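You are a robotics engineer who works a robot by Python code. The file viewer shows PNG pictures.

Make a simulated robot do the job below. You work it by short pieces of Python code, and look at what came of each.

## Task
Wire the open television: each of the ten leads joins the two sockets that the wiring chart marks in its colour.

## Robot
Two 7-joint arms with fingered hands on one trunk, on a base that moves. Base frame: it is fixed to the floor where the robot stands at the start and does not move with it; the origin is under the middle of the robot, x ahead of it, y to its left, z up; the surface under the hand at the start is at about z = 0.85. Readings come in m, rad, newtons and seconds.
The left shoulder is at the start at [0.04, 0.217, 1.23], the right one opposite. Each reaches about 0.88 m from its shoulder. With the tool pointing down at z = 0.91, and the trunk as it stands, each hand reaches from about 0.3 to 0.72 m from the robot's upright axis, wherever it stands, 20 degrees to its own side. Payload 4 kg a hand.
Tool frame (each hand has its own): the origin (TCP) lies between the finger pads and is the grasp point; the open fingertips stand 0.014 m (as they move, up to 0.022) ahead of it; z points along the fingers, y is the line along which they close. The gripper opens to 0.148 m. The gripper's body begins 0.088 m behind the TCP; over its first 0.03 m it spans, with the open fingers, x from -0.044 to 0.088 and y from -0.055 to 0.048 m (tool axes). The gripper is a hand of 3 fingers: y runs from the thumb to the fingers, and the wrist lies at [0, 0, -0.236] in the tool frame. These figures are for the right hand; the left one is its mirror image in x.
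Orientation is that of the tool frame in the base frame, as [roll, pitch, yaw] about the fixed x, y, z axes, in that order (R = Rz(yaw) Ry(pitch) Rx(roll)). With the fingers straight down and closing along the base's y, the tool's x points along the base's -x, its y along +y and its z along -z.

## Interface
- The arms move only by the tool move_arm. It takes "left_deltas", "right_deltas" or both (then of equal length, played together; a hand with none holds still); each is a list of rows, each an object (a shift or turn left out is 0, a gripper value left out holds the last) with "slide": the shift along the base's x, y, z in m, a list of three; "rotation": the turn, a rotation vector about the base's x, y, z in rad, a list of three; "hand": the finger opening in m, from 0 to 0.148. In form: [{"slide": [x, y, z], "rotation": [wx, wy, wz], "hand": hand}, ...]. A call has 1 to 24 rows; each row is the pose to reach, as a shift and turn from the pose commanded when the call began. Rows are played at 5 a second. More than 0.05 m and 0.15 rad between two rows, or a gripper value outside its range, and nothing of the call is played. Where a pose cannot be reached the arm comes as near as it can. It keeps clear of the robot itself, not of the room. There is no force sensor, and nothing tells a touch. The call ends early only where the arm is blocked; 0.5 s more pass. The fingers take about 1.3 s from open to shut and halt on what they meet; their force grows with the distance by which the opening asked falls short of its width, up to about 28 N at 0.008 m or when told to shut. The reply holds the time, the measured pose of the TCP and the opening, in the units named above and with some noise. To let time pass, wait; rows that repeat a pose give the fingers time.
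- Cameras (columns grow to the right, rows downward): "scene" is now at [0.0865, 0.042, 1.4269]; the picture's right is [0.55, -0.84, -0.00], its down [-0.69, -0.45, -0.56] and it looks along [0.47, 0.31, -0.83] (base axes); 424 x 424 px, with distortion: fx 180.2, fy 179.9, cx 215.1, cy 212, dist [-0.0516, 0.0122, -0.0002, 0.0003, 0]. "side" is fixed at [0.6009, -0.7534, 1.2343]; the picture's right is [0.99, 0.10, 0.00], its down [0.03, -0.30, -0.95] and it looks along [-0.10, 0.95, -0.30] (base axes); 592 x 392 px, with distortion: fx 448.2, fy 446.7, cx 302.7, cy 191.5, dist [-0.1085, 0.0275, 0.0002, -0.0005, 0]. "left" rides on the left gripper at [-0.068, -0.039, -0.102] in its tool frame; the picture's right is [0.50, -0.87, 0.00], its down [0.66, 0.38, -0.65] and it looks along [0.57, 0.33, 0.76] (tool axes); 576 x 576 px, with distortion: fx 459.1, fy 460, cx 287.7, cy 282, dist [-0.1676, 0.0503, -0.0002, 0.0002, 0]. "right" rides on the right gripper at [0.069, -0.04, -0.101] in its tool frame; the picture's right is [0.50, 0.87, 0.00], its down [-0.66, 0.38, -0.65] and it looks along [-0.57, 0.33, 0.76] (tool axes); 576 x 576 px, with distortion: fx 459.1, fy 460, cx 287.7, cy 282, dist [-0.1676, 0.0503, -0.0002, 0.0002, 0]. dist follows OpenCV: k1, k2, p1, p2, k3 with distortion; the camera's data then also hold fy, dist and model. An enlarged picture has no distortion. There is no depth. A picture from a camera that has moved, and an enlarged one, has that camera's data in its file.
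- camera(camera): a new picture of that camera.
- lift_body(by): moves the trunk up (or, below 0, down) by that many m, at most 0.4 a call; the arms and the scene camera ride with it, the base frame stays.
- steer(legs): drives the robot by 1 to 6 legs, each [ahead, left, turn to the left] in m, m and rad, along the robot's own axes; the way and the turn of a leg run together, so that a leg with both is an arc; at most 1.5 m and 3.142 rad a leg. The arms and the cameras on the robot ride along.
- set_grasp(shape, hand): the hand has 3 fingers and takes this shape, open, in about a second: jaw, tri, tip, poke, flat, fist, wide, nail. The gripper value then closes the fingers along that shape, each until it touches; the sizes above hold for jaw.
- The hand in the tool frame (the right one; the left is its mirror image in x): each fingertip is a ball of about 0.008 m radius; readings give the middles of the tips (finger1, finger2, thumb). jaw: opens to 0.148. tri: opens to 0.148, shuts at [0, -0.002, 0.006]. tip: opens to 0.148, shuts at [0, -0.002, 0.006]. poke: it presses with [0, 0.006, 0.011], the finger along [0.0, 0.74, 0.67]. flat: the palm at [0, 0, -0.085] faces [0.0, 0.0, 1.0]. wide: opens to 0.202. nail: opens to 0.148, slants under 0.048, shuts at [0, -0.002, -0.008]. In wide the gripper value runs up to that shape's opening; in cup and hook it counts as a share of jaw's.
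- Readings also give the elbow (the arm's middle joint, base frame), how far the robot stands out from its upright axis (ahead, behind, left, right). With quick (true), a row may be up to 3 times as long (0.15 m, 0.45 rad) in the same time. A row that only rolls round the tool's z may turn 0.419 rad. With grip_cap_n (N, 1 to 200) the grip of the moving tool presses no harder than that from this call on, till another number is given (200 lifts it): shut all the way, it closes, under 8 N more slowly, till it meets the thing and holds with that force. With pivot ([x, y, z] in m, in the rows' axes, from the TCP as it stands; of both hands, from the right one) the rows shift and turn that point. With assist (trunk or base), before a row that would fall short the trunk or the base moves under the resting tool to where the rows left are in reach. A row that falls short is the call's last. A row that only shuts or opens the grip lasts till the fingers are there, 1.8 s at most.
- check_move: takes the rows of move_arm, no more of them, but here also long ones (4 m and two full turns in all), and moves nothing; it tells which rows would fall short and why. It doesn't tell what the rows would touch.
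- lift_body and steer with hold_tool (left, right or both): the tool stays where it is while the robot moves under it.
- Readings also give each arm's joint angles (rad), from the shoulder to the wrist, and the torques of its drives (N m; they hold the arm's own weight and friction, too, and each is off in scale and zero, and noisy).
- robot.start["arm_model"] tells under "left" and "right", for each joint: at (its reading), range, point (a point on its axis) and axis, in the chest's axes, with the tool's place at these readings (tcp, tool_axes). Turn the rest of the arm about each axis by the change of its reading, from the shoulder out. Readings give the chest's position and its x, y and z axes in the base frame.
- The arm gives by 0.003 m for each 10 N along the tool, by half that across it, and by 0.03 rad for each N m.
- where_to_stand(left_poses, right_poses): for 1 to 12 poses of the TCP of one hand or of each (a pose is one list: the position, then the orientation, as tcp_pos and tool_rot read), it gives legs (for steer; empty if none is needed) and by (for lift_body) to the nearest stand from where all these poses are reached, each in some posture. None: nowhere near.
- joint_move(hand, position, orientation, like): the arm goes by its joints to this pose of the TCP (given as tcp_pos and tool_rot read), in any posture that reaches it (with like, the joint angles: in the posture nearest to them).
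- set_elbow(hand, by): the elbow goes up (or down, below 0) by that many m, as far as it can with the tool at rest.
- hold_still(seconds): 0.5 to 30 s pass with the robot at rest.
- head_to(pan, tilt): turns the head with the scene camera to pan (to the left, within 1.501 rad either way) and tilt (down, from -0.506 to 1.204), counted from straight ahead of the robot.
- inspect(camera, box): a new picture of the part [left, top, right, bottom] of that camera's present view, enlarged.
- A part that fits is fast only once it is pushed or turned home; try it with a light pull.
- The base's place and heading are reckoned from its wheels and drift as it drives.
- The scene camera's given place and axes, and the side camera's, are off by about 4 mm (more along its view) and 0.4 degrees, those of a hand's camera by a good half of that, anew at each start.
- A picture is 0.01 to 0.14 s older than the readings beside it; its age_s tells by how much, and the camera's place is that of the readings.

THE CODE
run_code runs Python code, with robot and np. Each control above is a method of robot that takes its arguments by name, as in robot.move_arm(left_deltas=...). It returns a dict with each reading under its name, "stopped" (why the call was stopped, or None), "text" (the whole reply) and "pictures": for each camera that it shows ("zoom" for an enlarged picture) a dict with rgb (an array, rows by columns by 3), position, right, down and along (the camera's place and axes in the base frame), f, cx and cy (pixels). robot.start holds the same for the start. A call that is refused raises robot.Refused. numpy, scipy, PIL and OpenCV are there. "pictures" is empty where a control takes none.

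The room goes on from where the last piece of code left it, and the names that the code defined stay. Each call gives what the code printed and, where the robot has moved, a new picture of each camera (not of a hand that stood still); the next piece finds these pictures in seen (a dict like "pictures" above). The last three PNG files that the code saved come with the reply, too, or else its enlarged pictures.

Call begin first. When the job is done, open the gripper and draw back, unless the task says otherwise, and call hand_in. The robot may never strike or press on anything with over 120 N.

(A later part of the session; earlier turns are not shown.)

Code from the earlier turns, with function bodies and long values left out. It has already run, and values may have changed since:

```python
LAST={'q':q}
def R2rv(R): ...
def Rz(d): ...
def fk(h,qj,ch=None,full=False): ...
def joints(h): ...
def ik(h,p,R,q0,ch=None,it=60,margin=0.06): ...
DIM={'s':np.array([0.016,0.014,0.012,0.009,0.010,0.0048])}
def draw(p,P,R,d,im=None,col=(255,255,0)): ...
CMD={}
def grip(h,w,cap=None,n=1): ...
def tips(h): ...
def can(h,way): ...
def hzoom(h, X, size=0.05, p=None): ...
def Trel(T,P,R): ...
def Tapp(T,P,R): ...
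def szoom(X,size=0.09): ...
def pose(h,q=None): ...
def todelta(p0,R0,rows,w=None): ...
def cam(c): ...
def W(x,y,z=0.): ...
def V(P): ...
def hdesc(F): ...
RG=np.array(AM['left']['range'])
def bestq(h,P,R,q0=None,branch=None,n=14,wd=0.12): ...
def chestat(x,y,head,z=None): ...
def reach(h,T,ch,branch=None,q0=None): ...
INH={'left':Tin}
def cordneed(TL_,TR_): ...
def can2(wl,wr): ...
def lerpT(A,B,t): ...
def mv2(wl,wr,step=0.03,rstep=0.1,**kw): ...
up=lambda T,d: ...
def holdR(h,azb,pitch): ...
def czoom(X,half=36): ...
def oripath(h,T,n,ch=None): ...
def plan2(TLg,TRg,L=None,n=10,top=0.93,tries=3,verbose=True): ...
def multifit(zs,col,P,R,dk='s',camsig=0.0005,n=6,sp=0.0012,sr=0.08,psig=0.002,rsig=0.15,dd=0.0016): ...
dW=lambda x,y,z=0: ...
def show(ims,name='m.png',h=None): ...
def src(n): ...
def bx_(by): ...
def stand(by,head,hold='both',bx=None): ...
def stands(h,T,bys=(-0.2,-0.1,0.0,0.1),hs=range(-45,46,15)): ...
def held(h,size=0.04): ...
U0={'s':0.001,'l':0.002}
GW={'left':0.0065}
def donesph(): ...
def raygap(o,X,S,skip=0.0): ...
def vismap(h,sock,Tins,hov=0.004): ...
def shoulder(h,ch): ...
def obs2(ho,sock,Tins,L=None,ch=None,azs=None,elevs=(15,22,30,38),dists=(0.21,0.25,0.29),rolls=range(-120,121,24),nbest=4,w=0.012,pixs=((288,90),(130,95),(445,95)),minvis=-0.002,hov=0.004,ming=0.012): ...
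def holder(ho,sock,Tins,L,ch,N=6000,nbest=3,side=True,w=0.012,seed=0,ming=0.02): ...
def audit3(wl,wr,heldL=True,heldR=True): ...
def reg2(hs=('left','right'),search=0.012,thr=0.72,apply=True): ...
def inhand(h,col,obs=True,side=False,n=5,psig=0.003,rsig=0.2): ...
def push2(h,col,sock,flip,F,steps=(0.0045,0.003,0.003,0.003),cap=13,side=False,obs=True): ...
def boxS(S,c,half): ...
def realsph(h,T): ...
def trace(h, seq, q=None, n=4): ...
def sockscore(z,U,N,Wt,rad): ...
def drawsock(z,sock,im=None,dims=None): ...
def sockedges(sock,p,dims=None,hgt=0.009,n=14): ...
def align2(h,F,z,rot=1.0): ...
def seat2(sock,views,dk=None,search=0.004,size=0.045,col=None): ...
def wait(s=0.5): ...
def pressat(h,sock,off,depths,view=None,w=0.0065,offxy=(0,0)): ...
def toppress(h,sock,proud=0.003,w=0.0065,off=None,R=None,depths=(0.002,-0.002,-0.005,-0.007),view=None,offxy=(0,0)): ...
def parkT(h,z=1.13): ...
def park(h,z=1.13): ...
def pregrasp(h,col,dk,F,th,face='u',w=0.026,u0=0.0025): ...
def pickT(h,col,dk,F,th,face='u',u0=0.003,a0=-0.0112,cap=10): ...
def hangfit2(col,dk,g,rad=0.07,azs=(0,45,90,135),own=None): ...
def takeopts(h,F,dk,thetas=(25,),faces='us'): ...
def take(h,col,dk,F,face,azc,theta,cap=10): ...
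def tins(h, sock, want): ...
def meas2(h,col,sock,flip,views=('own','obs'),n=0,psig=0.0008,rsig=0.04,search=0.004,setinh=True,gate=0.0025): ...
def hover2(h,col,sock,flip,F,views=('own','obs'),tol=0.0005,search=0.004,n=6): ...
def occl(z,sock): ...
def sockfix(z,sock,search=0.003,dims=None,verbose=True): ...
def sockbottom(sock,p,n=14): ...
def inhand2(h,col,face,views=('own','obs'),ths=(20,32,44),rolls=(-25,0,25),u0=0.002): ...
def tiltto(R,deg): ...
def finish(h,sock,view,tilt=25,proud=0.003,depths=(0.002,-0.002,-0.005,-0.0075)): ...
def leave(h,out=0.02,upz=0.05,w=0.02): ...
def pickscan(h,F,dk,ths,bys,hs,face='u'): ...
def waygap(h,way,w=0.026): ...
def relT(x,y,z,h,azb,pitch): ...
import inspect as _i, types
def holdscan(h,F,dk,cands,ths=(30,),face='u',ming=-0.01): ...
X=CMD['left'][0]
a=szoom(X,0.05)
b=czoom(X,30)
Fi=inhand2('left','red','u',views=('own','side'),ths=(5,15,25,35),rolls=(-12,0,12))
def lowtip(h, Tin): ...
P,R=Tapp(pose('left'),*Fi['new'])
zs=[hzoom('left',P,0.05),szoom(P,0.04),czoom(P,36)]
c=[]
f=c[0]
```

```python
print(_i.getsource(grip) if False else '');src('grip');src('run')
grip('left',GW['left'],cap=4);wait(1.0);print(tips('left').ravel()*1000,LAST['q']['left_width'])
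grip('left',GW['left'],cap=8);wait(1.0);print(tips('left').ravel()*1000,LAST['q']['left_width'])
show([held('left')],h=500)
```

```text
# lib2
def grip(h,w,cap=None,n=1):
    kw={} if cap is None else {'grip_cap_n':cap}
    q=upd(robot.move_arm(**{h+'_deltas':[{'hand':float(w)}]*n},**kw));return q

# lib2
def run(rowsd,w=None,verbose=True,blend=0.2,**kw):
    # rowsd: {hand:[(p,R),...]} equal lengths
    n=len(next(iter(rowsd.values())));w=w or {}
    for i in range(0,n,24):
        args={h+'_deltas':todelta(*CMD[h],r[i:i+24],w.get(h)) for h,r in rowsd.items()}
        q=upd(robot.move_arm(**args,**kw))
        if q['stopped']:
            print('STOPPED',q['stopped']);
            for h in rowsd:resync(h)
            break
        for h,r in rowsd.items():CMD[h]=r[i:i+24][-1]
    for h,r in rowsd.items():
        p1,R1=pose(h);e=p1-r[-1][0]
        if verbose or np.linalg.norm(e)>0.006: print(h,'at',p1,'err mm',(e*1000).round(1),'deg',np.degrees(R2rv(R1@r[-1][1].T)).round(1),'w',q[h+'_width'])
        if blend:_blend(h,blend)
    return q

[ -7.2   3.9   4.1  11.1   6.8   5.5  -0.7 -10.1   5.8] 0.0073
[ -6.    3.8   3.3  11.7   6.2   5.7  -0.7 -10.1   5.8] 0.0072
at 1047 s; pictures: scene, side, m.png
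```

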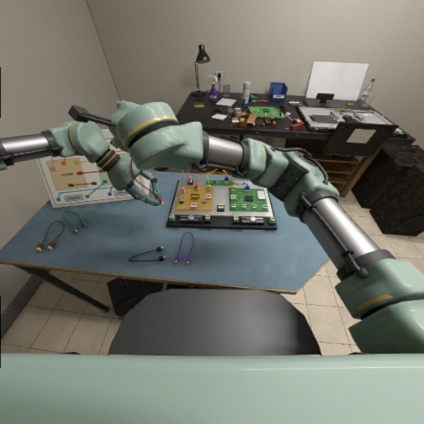

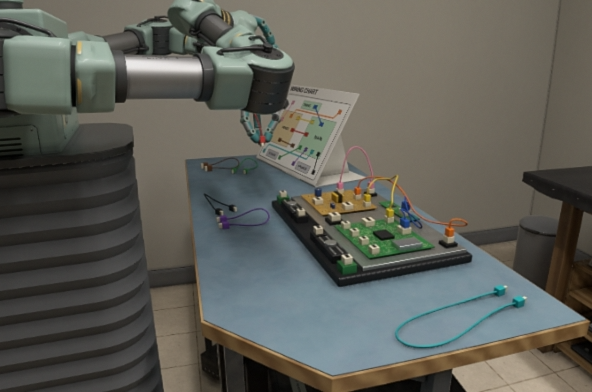

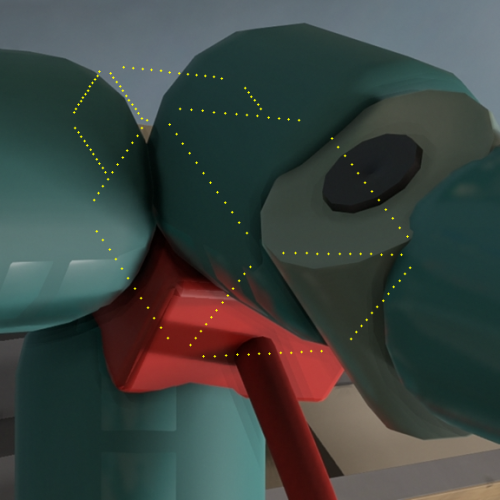

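```python
INH['left']=Trel(zs[0]['tool'],c[0]['P']+c[0]['off'][0],c[0]['R'])
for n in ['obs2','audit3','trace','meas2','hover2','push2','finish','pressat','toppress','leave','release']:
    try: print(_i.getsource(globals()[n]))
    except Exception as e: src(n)
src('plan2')
TiR,flR=tins('right','redB',270);stands('right',TiR)
TiL,flL=tins('left','redA',90);stands('left',TiL)
```

```text
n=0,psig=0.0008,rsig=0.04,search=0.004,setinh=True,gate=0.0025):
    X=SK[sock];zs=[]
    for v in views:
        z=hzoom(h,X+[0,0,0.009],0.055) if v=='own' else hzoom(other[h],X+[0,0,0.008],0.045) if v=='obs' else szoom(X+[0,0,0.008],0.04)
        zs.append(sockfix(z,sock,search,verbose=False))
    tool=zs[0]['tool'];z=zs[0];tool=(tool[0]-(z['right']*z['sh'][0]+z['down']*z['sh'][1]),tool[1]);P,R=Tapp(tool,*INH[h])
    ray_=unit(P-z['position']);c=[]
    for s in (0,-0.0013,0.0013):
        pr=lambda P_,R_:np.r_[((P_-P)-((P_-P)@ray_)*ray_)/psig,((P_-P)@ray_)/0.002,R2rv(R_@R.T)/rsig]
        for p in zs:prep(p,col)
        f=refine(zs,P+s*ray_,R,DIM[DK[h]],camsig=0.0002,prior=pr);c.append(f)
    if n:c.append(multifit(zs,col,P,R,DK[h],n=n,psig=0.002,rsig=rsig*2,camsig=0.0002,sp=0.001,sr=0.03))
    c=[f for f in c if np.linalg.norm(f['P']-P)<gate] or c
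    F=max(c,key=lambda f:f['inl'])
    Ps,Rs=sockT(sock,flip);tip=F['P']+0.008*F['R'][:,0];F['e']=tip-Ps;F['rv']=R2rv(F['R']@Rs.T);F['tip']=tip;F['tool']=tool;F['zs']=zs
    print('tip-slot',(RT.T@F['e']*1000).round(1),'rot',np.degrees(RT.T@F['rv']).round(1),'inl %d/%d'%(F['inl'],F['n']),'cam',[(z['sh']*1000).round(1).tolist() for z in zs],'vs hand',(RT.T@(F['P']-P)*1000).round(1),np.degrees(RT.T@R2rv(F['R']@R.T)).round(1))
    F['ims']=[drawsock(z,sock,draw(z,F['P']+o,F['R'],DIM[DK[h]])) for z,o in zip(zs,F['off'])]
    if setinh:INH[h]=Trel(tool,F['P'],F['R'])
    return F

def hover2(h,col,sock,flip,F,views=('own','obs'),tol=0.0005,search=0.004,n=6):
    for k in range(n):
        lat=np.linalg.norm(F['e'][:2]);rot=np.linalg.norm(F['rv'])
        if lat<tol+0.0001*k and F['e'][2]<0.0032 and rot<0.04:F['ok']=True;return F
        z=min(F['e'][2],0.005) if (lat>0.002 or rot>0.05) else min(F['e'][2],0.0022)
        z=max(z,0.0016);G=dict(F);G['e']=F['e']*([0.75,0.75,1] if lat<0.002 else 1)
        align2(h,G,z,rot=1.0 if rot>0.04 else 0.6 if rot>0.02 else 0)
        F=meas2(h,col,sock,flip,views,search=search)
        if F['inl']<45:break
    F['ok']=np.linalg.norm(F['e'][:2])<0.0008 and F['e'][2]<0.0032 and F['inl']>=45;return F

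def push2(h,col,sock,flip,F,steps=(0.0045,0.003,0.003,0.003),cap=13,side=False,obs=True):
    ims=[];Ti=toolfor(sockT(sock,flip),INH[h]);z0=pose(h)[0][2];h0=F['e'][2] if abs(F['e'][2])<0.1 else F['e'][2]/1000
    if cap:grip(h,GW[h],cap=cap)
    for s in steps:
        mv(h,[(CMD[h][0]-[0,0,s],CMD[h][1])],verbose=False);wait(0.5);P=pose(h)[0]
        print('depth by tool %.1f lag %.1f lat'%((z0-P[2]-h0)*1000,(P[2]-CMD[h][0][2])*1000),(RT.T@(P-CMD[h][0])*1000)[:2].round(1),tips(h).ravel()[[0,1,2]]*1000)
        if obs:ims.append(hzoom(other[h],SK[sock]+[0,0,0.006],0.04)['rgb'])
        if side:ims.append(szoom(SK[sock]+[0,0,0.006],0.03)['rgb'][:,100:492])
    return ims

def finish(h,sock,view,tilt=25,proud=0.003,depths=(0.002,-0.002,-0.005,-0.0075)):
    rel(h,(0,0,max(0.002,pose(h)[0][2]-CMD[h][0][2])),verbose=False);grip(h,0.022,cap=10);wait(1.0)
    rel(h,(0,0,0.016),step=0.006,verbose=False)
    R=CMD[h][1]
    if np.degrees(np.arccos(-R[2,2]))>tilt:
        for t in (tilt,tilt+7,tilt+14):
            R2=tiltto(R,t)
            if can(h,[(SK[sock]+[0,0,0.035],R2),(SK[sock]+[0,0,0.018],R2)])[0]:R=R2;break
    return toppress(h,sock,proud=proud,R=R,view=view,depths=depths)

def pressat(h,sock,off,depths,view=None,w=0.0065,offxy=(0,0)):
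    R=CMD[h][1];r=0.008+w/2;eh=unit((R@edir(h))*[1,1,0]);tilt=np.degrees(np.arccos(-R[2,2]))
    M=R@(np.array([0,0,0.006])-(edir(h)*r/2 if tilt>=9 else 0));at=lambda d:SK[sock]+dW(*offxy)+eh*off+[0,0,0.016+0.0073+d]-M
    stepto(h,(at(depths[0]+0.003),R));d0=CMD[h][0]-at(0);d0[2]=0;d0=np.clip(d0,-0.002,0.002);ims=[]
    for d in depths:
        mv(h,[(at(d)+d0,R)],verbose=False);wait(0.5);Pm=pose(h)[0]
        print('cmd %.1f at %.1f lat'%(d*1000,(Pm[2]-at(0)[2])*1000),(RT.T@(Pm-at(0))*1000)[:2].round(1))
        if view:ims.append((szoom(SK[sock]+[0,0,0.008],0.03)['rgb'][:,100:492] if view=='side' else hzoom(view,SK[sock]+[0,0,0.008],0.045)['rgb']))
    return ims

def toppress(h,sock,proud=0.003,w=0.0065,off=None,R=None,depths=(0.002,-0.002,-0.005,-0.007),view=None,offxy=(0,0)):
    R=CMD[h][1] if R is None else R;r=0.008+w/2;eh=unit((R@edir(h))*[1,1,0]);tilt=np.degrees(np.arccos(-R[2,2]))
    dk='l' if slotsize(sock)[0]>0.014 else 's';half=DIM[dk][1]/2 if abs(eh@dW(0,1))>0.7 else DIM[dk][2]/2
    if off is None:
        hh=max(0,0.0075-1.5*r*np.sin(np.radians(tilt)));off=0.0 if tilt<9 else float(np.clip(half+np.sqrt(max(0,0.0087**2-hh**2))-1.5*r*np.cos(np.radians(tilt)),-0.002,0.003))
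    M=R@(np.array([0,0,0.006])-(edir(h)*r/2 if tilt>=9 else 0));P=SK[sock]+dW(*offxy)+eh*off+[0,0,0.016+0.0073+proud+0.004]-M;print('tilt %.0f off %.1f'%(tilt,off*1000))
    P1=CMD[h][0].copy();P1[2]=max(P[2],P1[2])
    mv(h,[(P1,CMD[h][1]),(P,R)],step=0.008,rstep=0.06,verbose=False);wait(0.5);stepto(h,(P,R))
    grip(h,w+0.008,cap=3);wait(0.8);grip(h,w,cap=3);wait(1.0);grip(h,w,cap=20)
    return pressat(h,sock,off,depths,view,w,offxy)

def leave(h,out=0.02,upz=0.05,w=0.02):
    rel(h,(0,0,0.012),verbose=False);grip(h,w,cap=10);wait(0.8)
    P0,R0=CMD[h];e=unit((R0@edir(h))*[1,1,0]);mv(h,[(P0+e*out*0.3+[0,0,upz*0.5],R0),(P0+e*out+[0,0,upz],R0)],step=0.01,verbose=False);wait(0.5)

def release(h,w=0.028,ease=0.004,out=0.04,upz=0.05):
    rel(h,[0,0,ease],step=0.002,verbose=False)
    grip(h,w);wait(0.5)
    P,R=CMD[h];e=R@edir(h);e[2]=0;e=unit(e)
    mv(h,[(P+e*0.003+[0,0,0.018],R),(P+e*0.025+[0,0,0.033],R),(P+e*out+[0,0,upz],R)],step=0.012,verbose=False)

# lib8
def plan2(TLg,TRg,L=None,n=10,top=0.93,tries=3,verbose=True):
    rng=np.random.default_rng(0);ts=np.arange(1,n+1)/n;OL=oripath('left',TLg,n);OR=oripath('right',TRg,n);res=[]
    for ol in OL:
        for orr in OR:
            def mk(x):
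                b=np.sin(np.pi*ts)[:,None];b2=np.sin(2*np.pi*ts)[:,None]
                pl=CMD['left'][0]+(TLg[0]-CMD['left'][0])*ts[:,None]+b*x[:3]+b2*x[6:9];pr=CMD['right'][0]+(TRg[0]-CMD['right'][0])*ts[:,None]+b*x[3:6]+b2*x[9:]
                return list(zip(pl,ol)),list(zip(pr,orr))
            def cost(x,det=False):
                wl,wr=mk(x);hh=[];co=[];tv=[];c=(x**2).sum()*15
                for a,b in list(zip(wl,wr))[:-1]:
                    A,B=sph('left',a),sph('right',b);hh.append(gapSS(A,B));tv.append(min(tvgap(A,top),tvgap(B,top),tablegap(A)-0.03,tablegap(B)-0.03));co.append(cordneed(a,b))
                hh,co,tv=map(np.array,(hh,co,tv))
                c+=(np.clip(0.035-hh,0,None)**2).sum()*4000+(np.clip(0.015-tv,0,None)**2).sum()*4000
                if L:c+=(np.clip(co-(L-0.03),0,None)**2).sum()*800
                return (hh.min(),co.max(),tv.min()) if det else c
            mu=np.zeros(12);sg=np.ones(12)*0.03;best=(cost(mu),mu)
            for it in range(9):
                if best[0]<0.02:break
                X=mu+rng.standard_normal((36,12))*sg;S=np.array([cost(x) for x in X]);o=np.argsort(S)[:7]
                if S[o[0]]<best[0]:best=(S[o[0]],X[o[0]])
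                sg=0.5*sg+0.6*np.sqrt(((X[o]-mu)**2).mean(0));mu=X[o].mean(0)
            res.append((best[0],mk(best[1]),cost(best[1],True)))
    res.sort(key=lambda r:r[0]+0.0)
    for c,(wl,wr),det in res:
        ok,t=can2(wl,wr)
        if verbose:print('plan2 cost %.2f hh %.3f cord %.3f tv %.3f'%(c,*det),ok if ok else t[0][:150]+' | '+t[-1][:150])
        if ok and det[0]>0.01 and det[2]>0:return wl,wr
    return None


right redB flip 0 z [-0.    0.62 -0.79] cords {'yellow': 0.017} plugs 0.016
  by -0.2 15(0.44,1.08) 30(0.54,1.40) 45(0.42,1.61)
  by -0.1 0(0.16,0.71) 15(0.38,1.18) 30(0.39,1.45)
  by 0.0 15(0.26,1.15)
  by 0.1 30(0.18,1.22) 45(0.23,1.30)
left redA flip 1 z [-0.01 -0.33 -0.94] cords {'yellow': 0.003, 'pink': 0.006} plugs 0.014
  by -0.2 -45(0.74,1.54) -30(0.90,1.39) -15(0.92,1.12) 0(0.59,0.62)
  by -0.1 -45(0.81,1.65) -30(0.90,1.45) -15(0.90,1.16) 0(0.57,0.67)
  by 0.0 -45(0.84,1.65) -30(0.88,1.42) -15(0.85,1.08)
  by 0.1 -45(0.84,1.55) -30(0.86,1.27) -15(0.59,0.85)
at 1047 s; pictures: none, as the robot has not moved
```

```python
ch=chestat(bx_(-0.1),-0.1,15)
O=obs2('left','redB',TiR,L=0.23,ch=ch)
```

```text
632 candidates
sc -0.95 az 90 el 22 D 0.21 roll 48 vis 14.0 gap 0.055 cord 0.010 need 0.171 (288, 90) [ 0.61  -0.081  0.957] [ 1.4  0.1 -1.7  1.  -0.9  0.9 -0.3]
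sc -0.89 az 105 el 22 D 0.21 roll 24 vis 14.0 gap 0.044 cord 0.056 need 0.168 (288, 90) [ 0.608 -0.092  0.967] [ 1.5  0.2 -1.9  1.2 -0.9  0.6  0.6]
sc -0.87 az 90 el 22 D 0.21 roll 24 vis 14.0 gap 0.050 cord 0.012 need 0.168 (288, 90) [ 0.625 -0.086  0.967] [ 1.4 -0.  -1.8  0.6 -0.9  1.2 -0.1]
sc -0.86 az 105 el 22 D 0.21 roll 0 vis 14.0 gap 0.048 cord 0.040 need 0.174 (288, 90) [ 0.626 -0.089  0.971] [ 1.5  0.  -1.9  0.8 -0.8  0.9  0.6]
at 1047 s; pictures: none, as the robot has not moved
```

```python
trace('left',[(CMD['left'],-0.1,15)]);trace('right',[(CMD['right'],-0.1,15)])
print(joints('left').round(2),joints('right').round(2))
```

```text
True [ 1.81  0.71 -1.96  1.52 -1.14  1.29 -0.57]
   True [ 1.77  0.53 -1.93  1.39 -1.12  1.35 -0.65]
   True [ 1.45  0.01 -1.14  1.96  0.96 -1.95  2.8 ]
   True [ 1.43  0.11 -1.1   2.05  1.03 -2.09  2.88]
[ 1.86  0.88 -1.99  1.65 -1.18  1.25 -0.49] [ 1.47 -0.08 -1.16  1.89  0.92 -1.82  2.72]
at 1047 s; pictures: none, as the robot has not moved
```

```python
sh_=dW(-0.10,0.0,0.11)
TLr=(O[1][0]+sh_+dW(0,0.02,0),O[1][1]);TRr=(TiR[0]+sh_+[0,0,0.02],TiR[1])
W2=plan2(TLr,TRr,0.23)
if W2: audit3(*W2); print([V(t[0]).round(2).tolist() for t in W2[0]]);print([V(t[0]).round(2).tolist() for t in W2[1]])
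```

```text
plan2 cost 0.08 hh 0.036 cord 0.205 tv 0.096 left hand would fall short: row 7, 8, 9, 10 (row 7: the arm would meet the other arm; short by 0.02 m and 0.087 rad; the last pose is in reach with th | right hand would fall short: row 3, 4, 5, 6, 7, 8, 9, 10 (row 3: the arm would meet the robot's body; short by 0.038 m and 0.244 rad; another posture 
plan2 cost 0.09 hh 0.042 cord 0.201 tv 0.097 left hand would fall short: row 8, 9, 10 (row 8: the arm would meet the other arm; short by 0.021 m and 0.087 rad; the last pose is in reach with the  | right hand would fall short: row 3, 4, 5, 6, 7, 8, 9, 10 (row 3: the arm would meet the robot's body; short by 0.032 m and 0.262 rad; another posture 
plan2 cost 0.19 hh 0.032 cord 0.207 tv 0.055 right hand would fall short: row 8, 9, 10 (row 8: the arm would meet the robot's body; short by 0.013 m and 2.147 rad; another posture of the arm reac | left fingertips at the last pose, as now bent (base frame): [[0.485, 0.15, 1.069], [0.494, 0.141, 1.082], [0.498, 0.157, 1.073]]
plan2 cost 0.23 hh 0.032 cord 0.199 tv 0.101 right hand would fall short: row 8, 9, 10 (row 8: the arm would meet the robot's body; short by 0.008 m and 2.112 rad; another posture of the arm reac | left fingertips at the last pose, as now bent (base frame): [[0.485, 0.15, 1.069], [0.494, 0.141, 1.082], [0.498, 0.157, 1.073]]
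at 1047 s; pictures: scene, side
```

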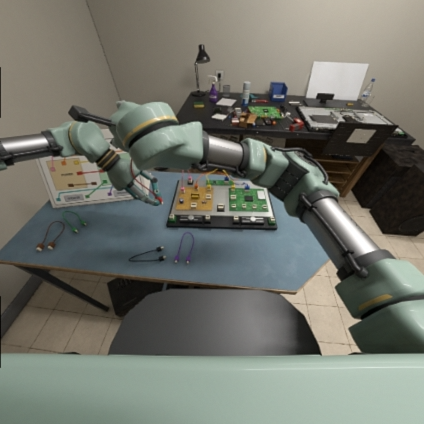

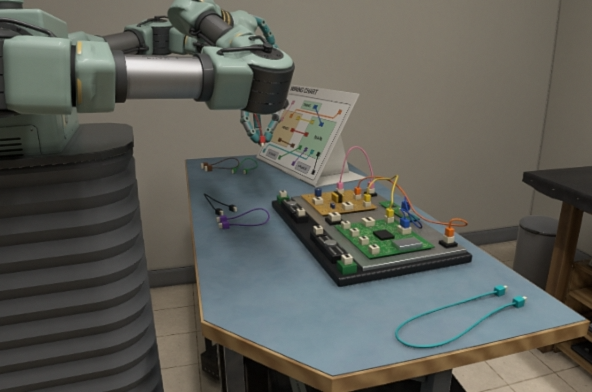

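```python
L1=(CMD['left'][0]+dW(0.02,-0.17,0.03),CMD['left'][1]);R1=(W(0.50,-0.13,1.22),holdR('right',245,25))
n=6
wl=[lerpT(CMD['left'],L1,t) for t in np.arange(1,n+1)/n];wr=[lerpT(CMD['right'],R1,t) for t in np.arange(1,n+1)/n]
print(can2(wl,wr),[round(cordneed(a,b),3) for a,b in zip(wl,wr)],cordneed(CMD['left'],CMD['right']));audit3(wl,wr)
```

```text
(True, ['every row is in reach', 'left fingertips at the last pose, as now bent (base frame): [[0.478, 0.164, 1.054], [0.472, 0.148, 1.061], [0.49, 0.157, 1.06]]']) [np.float64(0.223), np.float64(0.215), np.float64(0.209), np.float64(0.206), np.float64(0.205), np.float64(0.208)] 0.23425579731483664
full gap 0.022 (start 0.022) min|j6| 1.09 cords 0.147 chart 0.185 [ 1.9  0.5 -1.9  1.6 -1.1  1.1 -0.1] [ 1.4  0.8 -0.9  2.1  1.8 -1.1  1.5]
at 1047 s; pictures: scene, side
```

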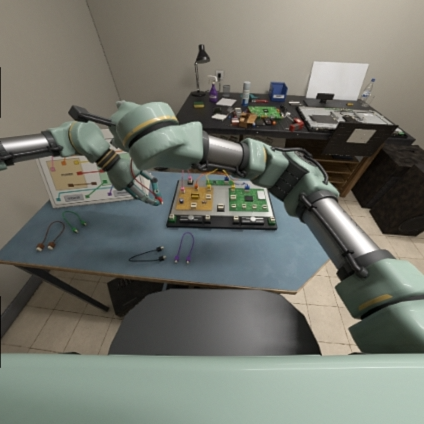

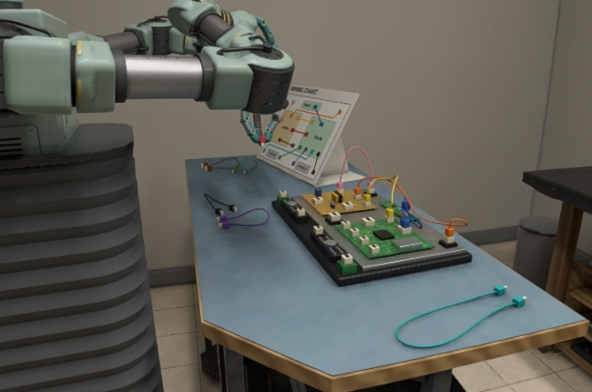

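```python
mv2(wl,wr)
W2=plan2(TLr,TRr,0.23)
if W2: audit3(*W2); print([V(t[0]).round(2).tolist() for t in W2[0]]);print([V(t[0]).round(2).tolist() for t in W2[1]])
```

```text
left at [0.4842 0.1571 1.0609] err mm [ 0.9  2.7 -1.6] deg [ 0.  -0.3 -0.1] w 0.0077
right at [0.51   0.0888 1.2194] err mm [ 1.4 -1.7 -0.6] deg [ 0.1  0.1 -0.1] w 0.0118
plan2 cost 0.00 hh 0.054 cord 0.197 tv 0.106 right hand would fall short: row 10 (row 10: joint 5, 7 at its end (1 is at the shoulder); short by 0.014 m and 0.227 rad; another posture of the arm  | left fingertips at the last pose, as now bent (base frame): [[0.485, 0.15, 1.07], [0.493, 0.14, 1.082], [0.498, 0.157, 1.073]]
plan2 cost 0.00 hh 0.054 cord 0.197 tv 0.106 right hand would fall short: row 10 (row 10: joint 5, 7 at its end (1 is at the shoulder); short by 0.014 m and 0.227 rad; another posture of the arm  | left fingertips at the last pose, as now bent (base frame): [[0.485, 0.15, 1.07], [0.493, 0.14, 1.082], [0.498, 0.157, 1.073]]
plan2 cost 0.04 hh 0.050 cord 0.206 tv 0.106 right hand would fall short: row 10 (row 10: joint 5, 7 at its end (1 is at the shoulder); short by 0.001 m and 0.209 rad; another posture of the arm  | left fingertips at the last pose, as now bent (base frame): [[0.485, 0.15, 1.07], [0.493, 0.14, 1.082], [0.498, 0.157, 1.073]]
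plan2 cost 0.09 hh 0.051 cord 0.208 tv 0.106 right hand would fall short: row 10 (row 10: joint 5, 7 at its end (1 is at the shoulder); short by 0.001 m and 0.209 rad; another posture of the arm  | left fingertips at the last pose, as now bent (base frame): [[0.485, 0.15, 1.07], [0.493, 0.14, 1.082], [0.498, 0.157, 1.073]]
at 1051 s; pictures: scene, right, left, side
```

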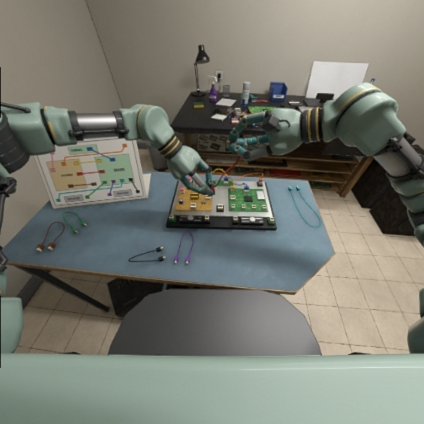

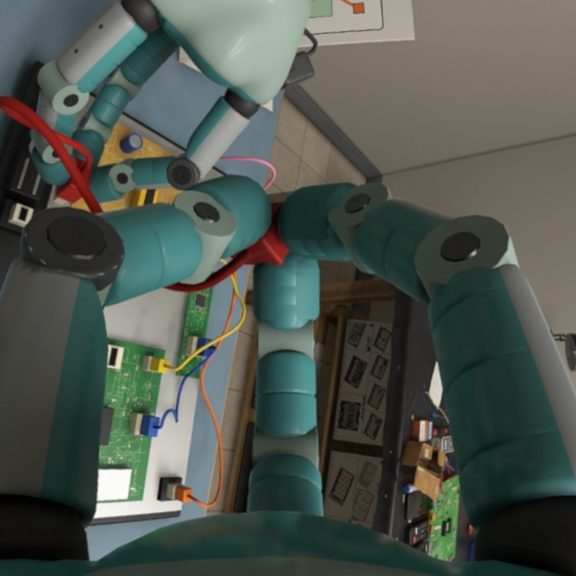

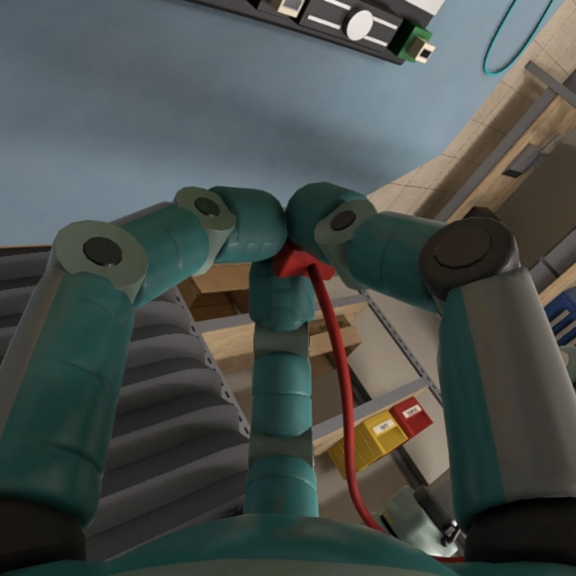

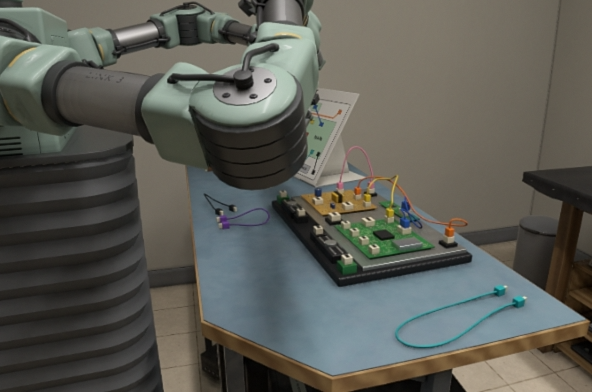

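```python
print(RG.T, joints('right').round(2))
for hd in (15,22,30):
    print(hd,reach('right',TiR,chestat(bx_(-0.1),-0.1,hd)))
    trace('right',[(CMD['right'],-0.1,hd),(TRr,-0.1,hd),(TiR,-0.1,hd)],n=8)
    trace('left',[(CMD['left'],-0.1,hd),(TLr,-0.1,hd),(O[1],-0.1,hd)],n=8)
```

```text
[[-1.1519 -0.4014 -2.5656  0.0349 -2.8623 -2.8623 -3.002 ]
 [ 2.9671  2.5656  2.5656  2.5133  2.8623  2.8623  3.002 ]] [ 1.32  0.78 -0.86  2.09  1.81 -1.17  1.54]
15 (np.float64(0.4767332293903692), array([ 0.8374,  0.4805, -0.3209,  1.1718,  1.8769, -2.0069, -2.5252]))
   True [ 1.29  0.93 -0.83  2.18  1.79 -1.16  1.62]
   True [ 1.25  1.1  -0.77  2.26  1.78 -1.12  1.66]
   False [ 2.47  0.9  -2.51  2.18  1.73 -0.51  2.94]
   False [ 2.41  0.87 -2.51  2.07  2.08 -0.55  2.94]
   False [ 2.33  0.85 -2.51  1.94  2.41 -0.62  2.94]
   False [ 2.22  0.84 -2.51  1.8   2.72 -0.69  2.94]
   False [ 2.09  0.92 -2.51  1.82  2.8  -0.56  2.94]
   False [ 2.06  0.89 -2.51  1.78  2.8  -0.55  2.94]
   False [ 2.03  0.87 -2.51  1.75  2.8  -0.55  2.94]
   False [ 2.    0.84 -2.51  1.71  2.8  -0.54  2.94]
   False [ 1.92  0.83 -2.45  1.63  2.8  -0.58  2.94]
   False [ 1.84  0.82 -2.38  1.55  2.8  -0.63  2.94]
   False [ 1.76  0.8  -2.31  1.46  2.8  -0.68  2.94]
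   False [ 1.68  0.78 -2.24  1.36  2.8  -0.74  2.94]
   False [ 1.6   0.76 -2.16  1.25  2.8  -0.81  2.94]
   True [ 1.81  0.37 -1.88  1.48 -1.13  1.14 -0.22]
   True [ 1.79  0.2  -1.85  1.34 -1.11  1.21 -0.32]
   True [ 1.77  0.33 -1.85  1.54 -1.05  0.85  0.29]
   True [ 1.89  0.36 -2.05  1.77 -1.04  0.33  1.09]
   True [ 1.69  0.28 -1.95  1.51 -1.04  0.44  0.88]
   True [ 1.49  0.16 -1.84  1.17 -1.02  0.59  0.6 ]
22 (np.float64(0.5295644918878293), array([ 0.7108,  0.6473, -0.2535,  1.3149,  1.9396, -1.9652, -2.4724]))
   True [ 1.27  1.02 -0.8   2.22  1.78 -1.14  1.64]
   True [ 1.18  1.31 -0.71  2.34  1.79 -1.05  1.68]
   False [ 2.56  1.14 -2.51  2.24  1.79 -0.73  2.94]
   False [ 2.47  1.11 -2.51  2.09  2.1  -0.74  2.94]
   False [ 2.36  1.08 -2.51  1.95  2.39 -0.76  2.94]
   False [ 2.23  1.06 -2.51  1.81  2.67 -0.78  2.94]
   False [ 2.1   1.1  -2.51  1.8   2.8  -0.67  2.94]
   False [ 2.07  1.08 -2.51  1.76  2.8  -0.66  2.94]
   False [ 2.04  1.05 -2.51  1.73  2.8  -0.65  2.94]
   False [ 2.01  1.03 -2.51  1.7   2.8  -0.64  2.94]
   False [ 1.98  1.   -2.51  1.66  2.8  -0.63  2.94]
   False [ 1.95  0.97 -2.51  1.62  2.8  -0.61  2.94]
   False [ 1.88  0.96 -2.45  1.56  2.8  -0.64  2.94]
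   False [ 1.78  0.94 -2.36  1.47  2.8  -0.69  2.94]
   False [ 1.68  0.92 -2.27  1.37  2.8  -0.75  2.94]
   True [ 1.8   0.28 -1.86  1.41 -1.12  1.17 -0.27]
   True [ 1.77  0.03 -1.83  1.18 -1.1   1.3  -0.43]
   True [ 1.74  0.16 -1.81  1.4  -1.02  0.93  0.18]
   True [ 1.83  0.23 -1.95  1.65 -0.99  0.43  0.94]
   True [ 1.64  0.12 -1.89  1.37 -0.99  0.54  0.73]
   True [ 1.46 -0.03 -1.8   0.99 -0.98  0.72  0.44]
30 (np.float64(0.6101879396398004), array([ 0.5077,  0.73  ,  0.0179,  1.4458,  1.9728, -2.0571, -2.3918]))
   True [ 1.24  1.13 -0.77  2.27  1.78 -1.12  1.66]
   True [ 1.08  1.62 -0.68  2.42  1.78 -0.84  1.62]
   False [ 1.06  1.53 -0.67  2.45  1.71 -1.14  2.55]
   False [ 2.72  1.46 -2.51  2.28  1.89 -1.07  2.94]
   False [ 2.59  1.41 -2.51  2.1   2.12 -1.01  2.94]
   False [ 2.43  1.34 -2.51  1.93  2.36 -0.95  2.94]
   False [ 2.27  1.3  -2.51  1.8   2.61 -0.9   2.94]
   False [ 2.11  1.31 -2.51  1.75  2.8  -0.8   2.94]
   False [ 2.08  1.29 -2.51  1.72  2.8  -0.79  2.94]
   False [ 2.05  1.27 -2.51  1.69  2.8  -0.78  2.94]
   False [ 2.03  1.24 -2.51  1.66  2.8  -0.76  2.94]
   False [ 2.    1.21 -2.51  1.63  2.8  -0.75  2.94]
   False [ 1.97  1.19 -2.51  1.6   2.8  -0.73  2.94]
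   False [ 1.94  1.16 -2.51  1.57  2.8  -0.71  2.94]
   False [ 1.91  1.13 -2.51  1.54  2.8  -0.69  2.94]
   False [ 1.82  1.11 -2.43  1.47  2.8  -0.71  2.94]
   True [ 1.79  0.18 -1.85  1.32 -1.11  1.22 -0.33]
   True [ 1.75 -0.18 -1.82  0.97 -1.1   1.42 -0.59]
   True [ 1.71 -0.02 -1.77  1.23 -1.    1.04  0.05]
   True [ 1.77  0.07 -1.87  1.5  -0.95  0.55  0.79]
   True [ 1.6  -0.06 -1.83  1.2  -0.96  0.67  0.57]
   True [ 1.43 -0.26 -1.77  0.71 -0.95  0.89  0.23]
at 1051 s; pictures: none, as the robot has not moved
```

```python
stand(-0.1,17,hold='both')
W2=plan2(up(O[1],0.08),up(TiR,0.09),0.23)
if W2: audit3(*W2); print([V(t[0]).round(2).tolist() for t in W2[0]]);print([V(t[0]).round(2).tolist() for t in W2[1]])
```

```text
base [-0.0147 -0.0971  0.    ] 17.0 None {'left': array([ 0.4, -3.2,  0.2]), 'right': array([-0.3, -1. ,  0. ])}
plan2 cost 0.00 hh 0.041 cord 0.196 tv 0.070 right hand would fall short: row 10 (row 10: joint 5, 7 at its end (1 is at the shoulder); short by 0.013 m and 0.175 rad; another posture of the arm  | left fingertips at the last pose, as now bent (base frame): [[0.584, 0.177, 1.04], [0.592, 0.166, 1.052], [0.597, 0.183, 1.042]]
plan2 cost 0.00 hh 0.041 cord 0.196 tv 0.070 right hand would fall short: row 10 (row 10: joint 5, 7 at its end (1 is at the shoulder); short by 0.013 m and 0.175 rad; another posture of the arm  | left fingertips at the last pose, as now bent (base frame): [[0.584, 0.177, 1.04], [0.592, 0.166, 1.052], [0.597, 0.183, 1.042]]
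plan2 cost 0.00 hh 0.035 cord 0.202 tv 0.070 right hand would fall short: row 10 (row 10: joint 5, 7 at its end (1 is at the shoulder); short by 0.001 m and 0.157 rad; another posture of the arm  | left fingertips at the last pose, as now bent (base frame): [[0.584, 0.177, 1.04], [0.592, 0.166, 1.052], [0.597, 0.183, 1.042]]
plan2 cost 0.01 hh 0.035 cord 0.203 tv 0.070 right hand would fall short: row 10 (row 10: joint 5, 7 at its end (1 is at the shoulder); short by 0.001 m and 0.157 rad; another posture of the arm  | left fingertips at the last pose, as now bent (base frame): [[0.584, 0.177, 1.04], [0.592, 0.166, 1.052], [0.597, 0.183, 1.042]]
at 1054 s; pictures: scene, side
```

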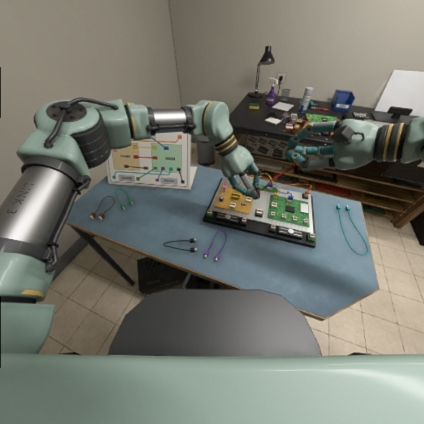

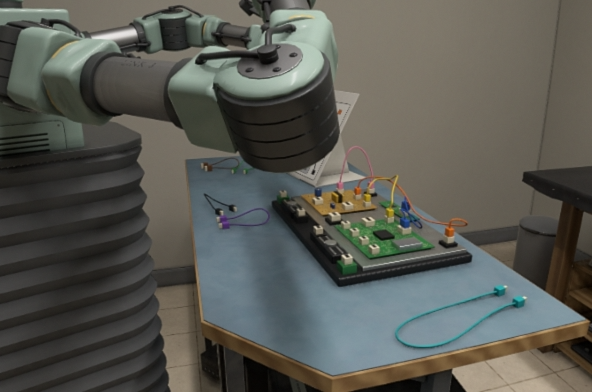

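```python
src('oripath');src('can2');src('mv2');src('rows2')
for ol in oripath('right',up(TiR,0.09),10):
    q=joints('right')
    for t,R in zip(np.arange(1,11)/10,ol):
        q,ok=ik('right',CMD['right'][0]+(up(TiR,0.09)[0]-CMD['right'][0])*t,R,q);print(ok,q.round(2))
    print()
```

```text
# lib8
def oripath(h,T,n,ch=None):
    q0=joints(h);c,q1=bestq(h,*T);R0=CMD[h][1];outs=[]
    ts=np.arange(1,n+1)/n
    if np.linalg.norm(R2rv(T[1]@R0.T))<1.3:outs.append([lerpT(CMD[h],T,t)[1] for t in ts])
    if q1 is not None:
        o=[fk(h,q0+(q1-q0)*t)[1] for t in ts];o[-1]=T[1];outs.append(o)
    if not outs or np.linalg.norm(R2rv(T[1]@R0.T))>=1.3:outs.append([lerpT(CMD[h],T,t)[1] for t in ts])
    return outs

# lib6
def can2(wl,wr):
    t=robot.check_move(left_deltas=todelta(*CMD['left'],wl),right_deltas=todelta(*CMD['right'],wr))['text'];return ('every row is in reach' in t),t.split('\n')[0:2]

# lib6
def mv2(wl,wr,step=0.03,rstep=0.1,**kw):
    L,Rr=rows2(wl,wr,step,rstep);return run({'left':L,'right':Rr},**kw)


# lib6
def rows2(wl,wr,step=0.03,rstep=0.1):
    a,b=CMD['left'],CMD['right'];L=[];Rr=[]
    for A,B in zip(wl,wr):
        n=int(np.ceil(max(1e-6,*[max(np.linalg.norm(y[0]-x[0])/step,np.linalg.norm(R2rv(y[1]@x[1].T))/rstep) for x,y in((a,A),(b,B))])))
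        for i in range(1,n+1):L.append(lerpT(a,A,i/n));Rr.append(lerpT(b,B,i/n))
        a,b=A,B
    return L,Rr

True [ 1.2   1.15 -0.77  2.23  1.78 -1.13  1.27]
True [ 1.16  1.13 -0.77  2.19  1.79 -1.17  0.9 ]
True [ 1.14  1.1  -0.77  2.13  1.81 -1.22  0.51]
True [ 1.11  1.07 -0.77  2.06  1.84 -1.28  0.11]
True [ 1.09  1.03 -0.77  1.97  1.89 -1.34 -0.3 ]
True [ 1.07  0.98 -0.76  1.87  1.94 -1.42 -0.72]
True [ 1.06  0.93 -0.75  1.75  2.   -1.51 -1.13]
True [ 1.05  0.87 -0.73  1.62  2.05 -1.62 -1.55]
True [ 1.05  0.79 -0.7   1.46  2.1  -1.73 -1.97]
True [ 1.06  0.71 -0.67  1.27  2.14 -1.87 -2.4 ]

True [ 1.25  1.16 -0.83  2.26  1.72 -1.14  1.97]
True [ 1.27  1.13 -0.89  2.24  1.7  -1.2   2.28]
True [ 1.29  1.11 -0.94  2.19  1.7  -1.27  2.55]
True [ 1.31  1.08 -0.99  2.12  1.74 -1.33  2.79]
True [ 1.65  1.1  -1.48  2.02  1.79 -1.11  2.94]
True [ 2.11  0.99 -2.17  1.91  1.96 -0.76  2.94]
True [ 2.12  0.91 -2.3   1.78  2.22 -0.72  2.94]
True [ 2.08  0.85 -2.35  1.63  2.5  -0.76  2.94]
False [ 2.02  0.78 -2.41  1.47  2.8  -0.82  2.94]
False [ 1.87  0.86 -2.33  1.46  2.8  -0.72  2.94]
at 1054 s; pictures: none, as the robot has not moved
```

```python
Tg=up(TiR,0.09)
ol=oripath('right',Tg,20)[0]
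way=[(CMD['right'][0]+(Tg[0]-CMD['right'][0])*t,R) for t,R in zip(np.arange(1,21)/20,ol)]
for k in (10,14,17,20):print(k,can('right',way[:k]))
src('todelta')
print([np.round(np.linalg.norm(d['rotation']),2) for d in todelta(*CMD['right'],way)])
```

```text
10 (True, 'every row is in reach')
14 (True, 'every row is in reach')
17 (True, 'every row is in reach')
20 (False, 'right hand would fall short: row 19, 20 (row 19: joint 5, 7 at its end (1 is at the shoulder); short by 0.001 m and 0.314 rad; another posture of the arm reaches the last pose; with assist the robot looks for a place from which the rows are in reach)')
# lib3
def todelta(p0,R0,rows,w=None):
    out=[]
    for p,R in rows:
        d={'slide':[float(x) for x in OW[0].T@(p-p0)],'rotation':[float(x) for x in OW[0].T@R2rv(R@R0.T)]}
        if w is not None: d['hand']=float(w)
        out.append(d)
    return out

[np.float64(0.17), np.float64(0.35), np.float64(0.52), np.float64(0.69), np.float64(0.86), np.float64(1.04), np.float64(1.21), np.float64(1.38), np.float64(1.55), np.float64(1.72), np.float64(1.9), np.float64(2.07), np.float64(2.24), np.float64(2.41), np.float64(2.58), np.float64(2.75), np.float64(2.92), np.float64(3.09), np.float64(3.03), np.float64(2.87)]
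at 1054 s; pictures: scene, side
```

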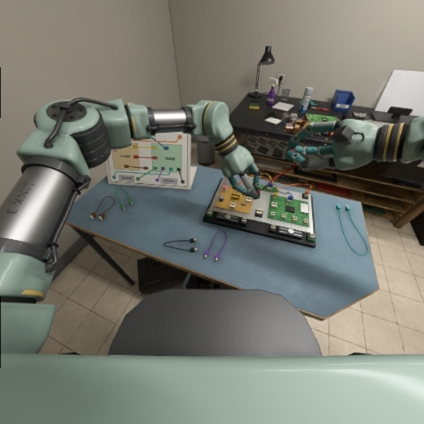

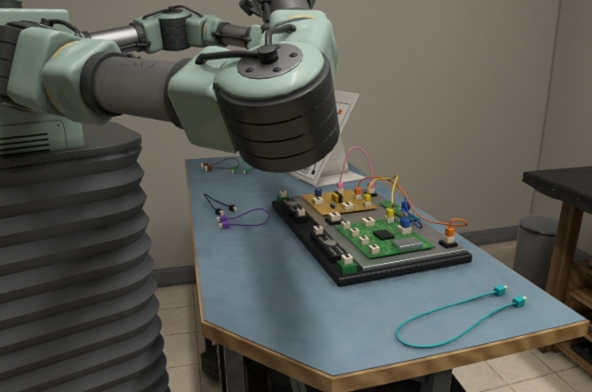

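```python
_can2=can2
def can2(wl,wr):
    k=len(wl)
    for h,w_ in(('left',wl),('right',wr)):
        a=[np.linalg.norm(R2rv(T[1]@CMD[h][1].T)) for T in w_]
        j=[i for i,x in enumerate(a) if x>2.75]
        if j:k=min(k,max(1,j[0]))
    if k<len(wl):print('checked only',k,'of',len(wl))
    return _can2(wl[:k],wr[:k])
def oripath(h,T,n,ch=None):
    q0=joints(h);c,q1=bestq(h,*T);R0=CMD[h][1];outs=[];ts=np.arange(1,n+1)/n
    o2=[lerpT(CMD[h],T,t)[1] for t in ts];q=q0;good=True
    for t,R in zip(ts,o2):
        q,ok=ik(h,CMD[h][0]+(T[0]-CMD[h][0])*t,R,q,it=30);good=good and ok
    good=good and np.minimum(q-RG[:,0],RG[:,1]-q).min()>0.1
    if good or q1 is None:outs.append(o2)
    if q1 is not None:
        o=[fk(h,q0+(q1-q0)*t)[1] for t in ts];o[-1]=T[1];outs.append(o)
    return outs
W2=plan2(up(O[1],0.08),up(TiR,0.09),0.23)
if W2:
    audit3(*W2); print([V(t[0]).round(2).tolist() for t in W2[0]]);print([V(t[0]).round(2).tolist() for t in W2[1]])
    mv2(W2[0][:5],W2[1][:5]);wait(0.5)
    print(can2(W2[0][5:],W2[1][5:]))
    show([czoom((CMD['left'][0]+CMD['right'][0])/2,60)['rgb'],held('right'),held('left')],h=500)
```

```text
checked only 8 of 10
plan2 cost 0.00 hh 0.035 cord 0.202 tv 0.070 True
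full gap 0.030 (start 0.085) min|j6| 0.70 cords 0.062 chart 0.230 [ 1.6  0.1 -1.8  1.2 -1.   0.7  0.6] [ 1.1  0.7 -0.7  1.3  2.1 -1.9 -2.4]
[[0.52, -0.07, 1.06], [0.53, -0.07, 1.06], [0.54, -0.07, 1.06], [0.55, -0.07, 1.06], [0.56, -0.08, 1.05], [0.57, -0.08, 1.05], [0.58, -0.08, 1.05], [0.59, -0.09, 1.05], [0.6, -0.09, 1.05], [0.61, -0.09, 1.05]]
[[0.51, -0.14, 1.2], [0.53, -0.14, 1.18], [0.54, -0.14, 1.15], [0.56, -0.15, 1.13], [0.57, -0.15, 1.11], [0.59, -0.15, 1.09], [0.6, -0.16, 1.06], [0.61, -0.16, 1.04], [0.63, -0.16, 1.02], [0.64, -0.17, 1.0]]
left at [0.5359 0.1654 1.0525] err mm [-2.1  3.4 -1.7] deg [ 0.3 -0.2  0.1] w 0.0078
right at [0.5816 0.1039 1.1085] err mm [-0.3  1.5 -0.4] deg [-0.   0.1 -0. ] w 0.0119
(True, ['every row is in reach', 'left fingertips at the last pose, as now bent (base frame): [[0.584, 0.176, 1.04], [0.592, 0.166, 1.052], [0.598, 0.183, 1.043]]'])
at 1059 s; pictures: scene, right, left, side, m.png
```

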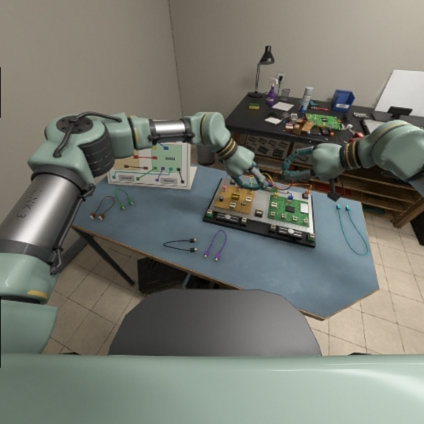

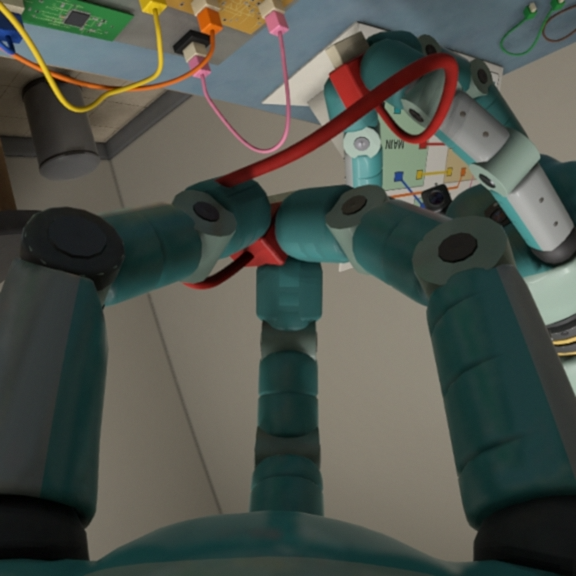

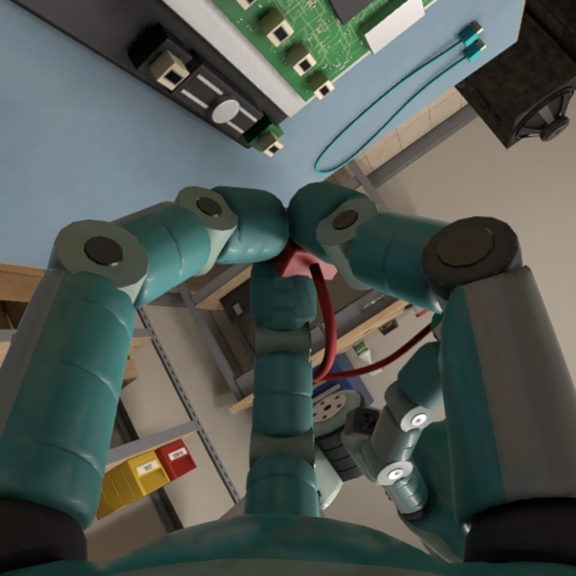

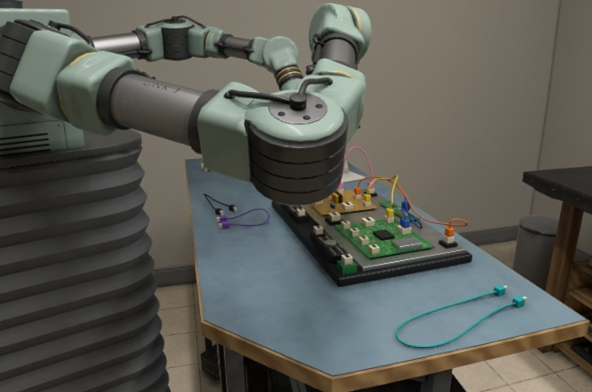

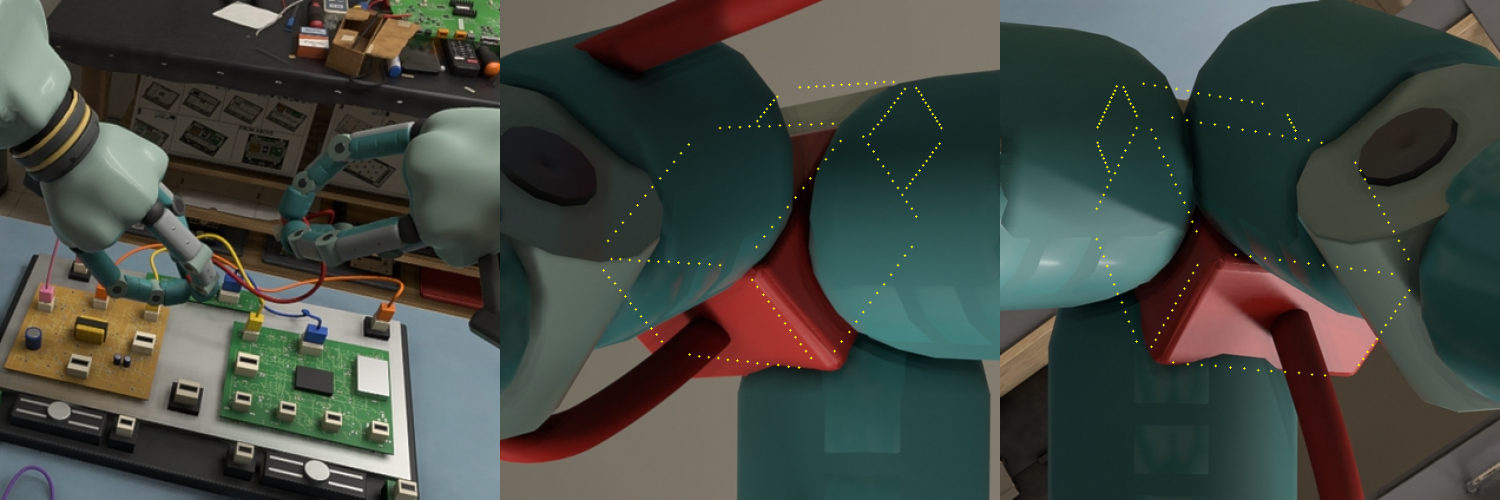

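```python
mv2(W2[0][5:8],W2[1][5:8]);wait(0.5);a=cam('right')['rgb'];b=cam('left')['rgb']
show([a,b,czoom((CMD['left'][0]+CMD['right'][0])/2,50)['rgb']],h=560)
```

```text
left at [0.5694 0.1686 1.0498] err mm [-0.8  1.8 -0.3] deg [ 0.2 -0.2  0.2] w 0.0088
right at [0.6256 0.1121 1.0431] err mm [0.4 1.  0.4] deg [-0.1 -0.1  0.2] w 0.0119
at 1063 s; pictures: scene, right, left, side, m.png
```

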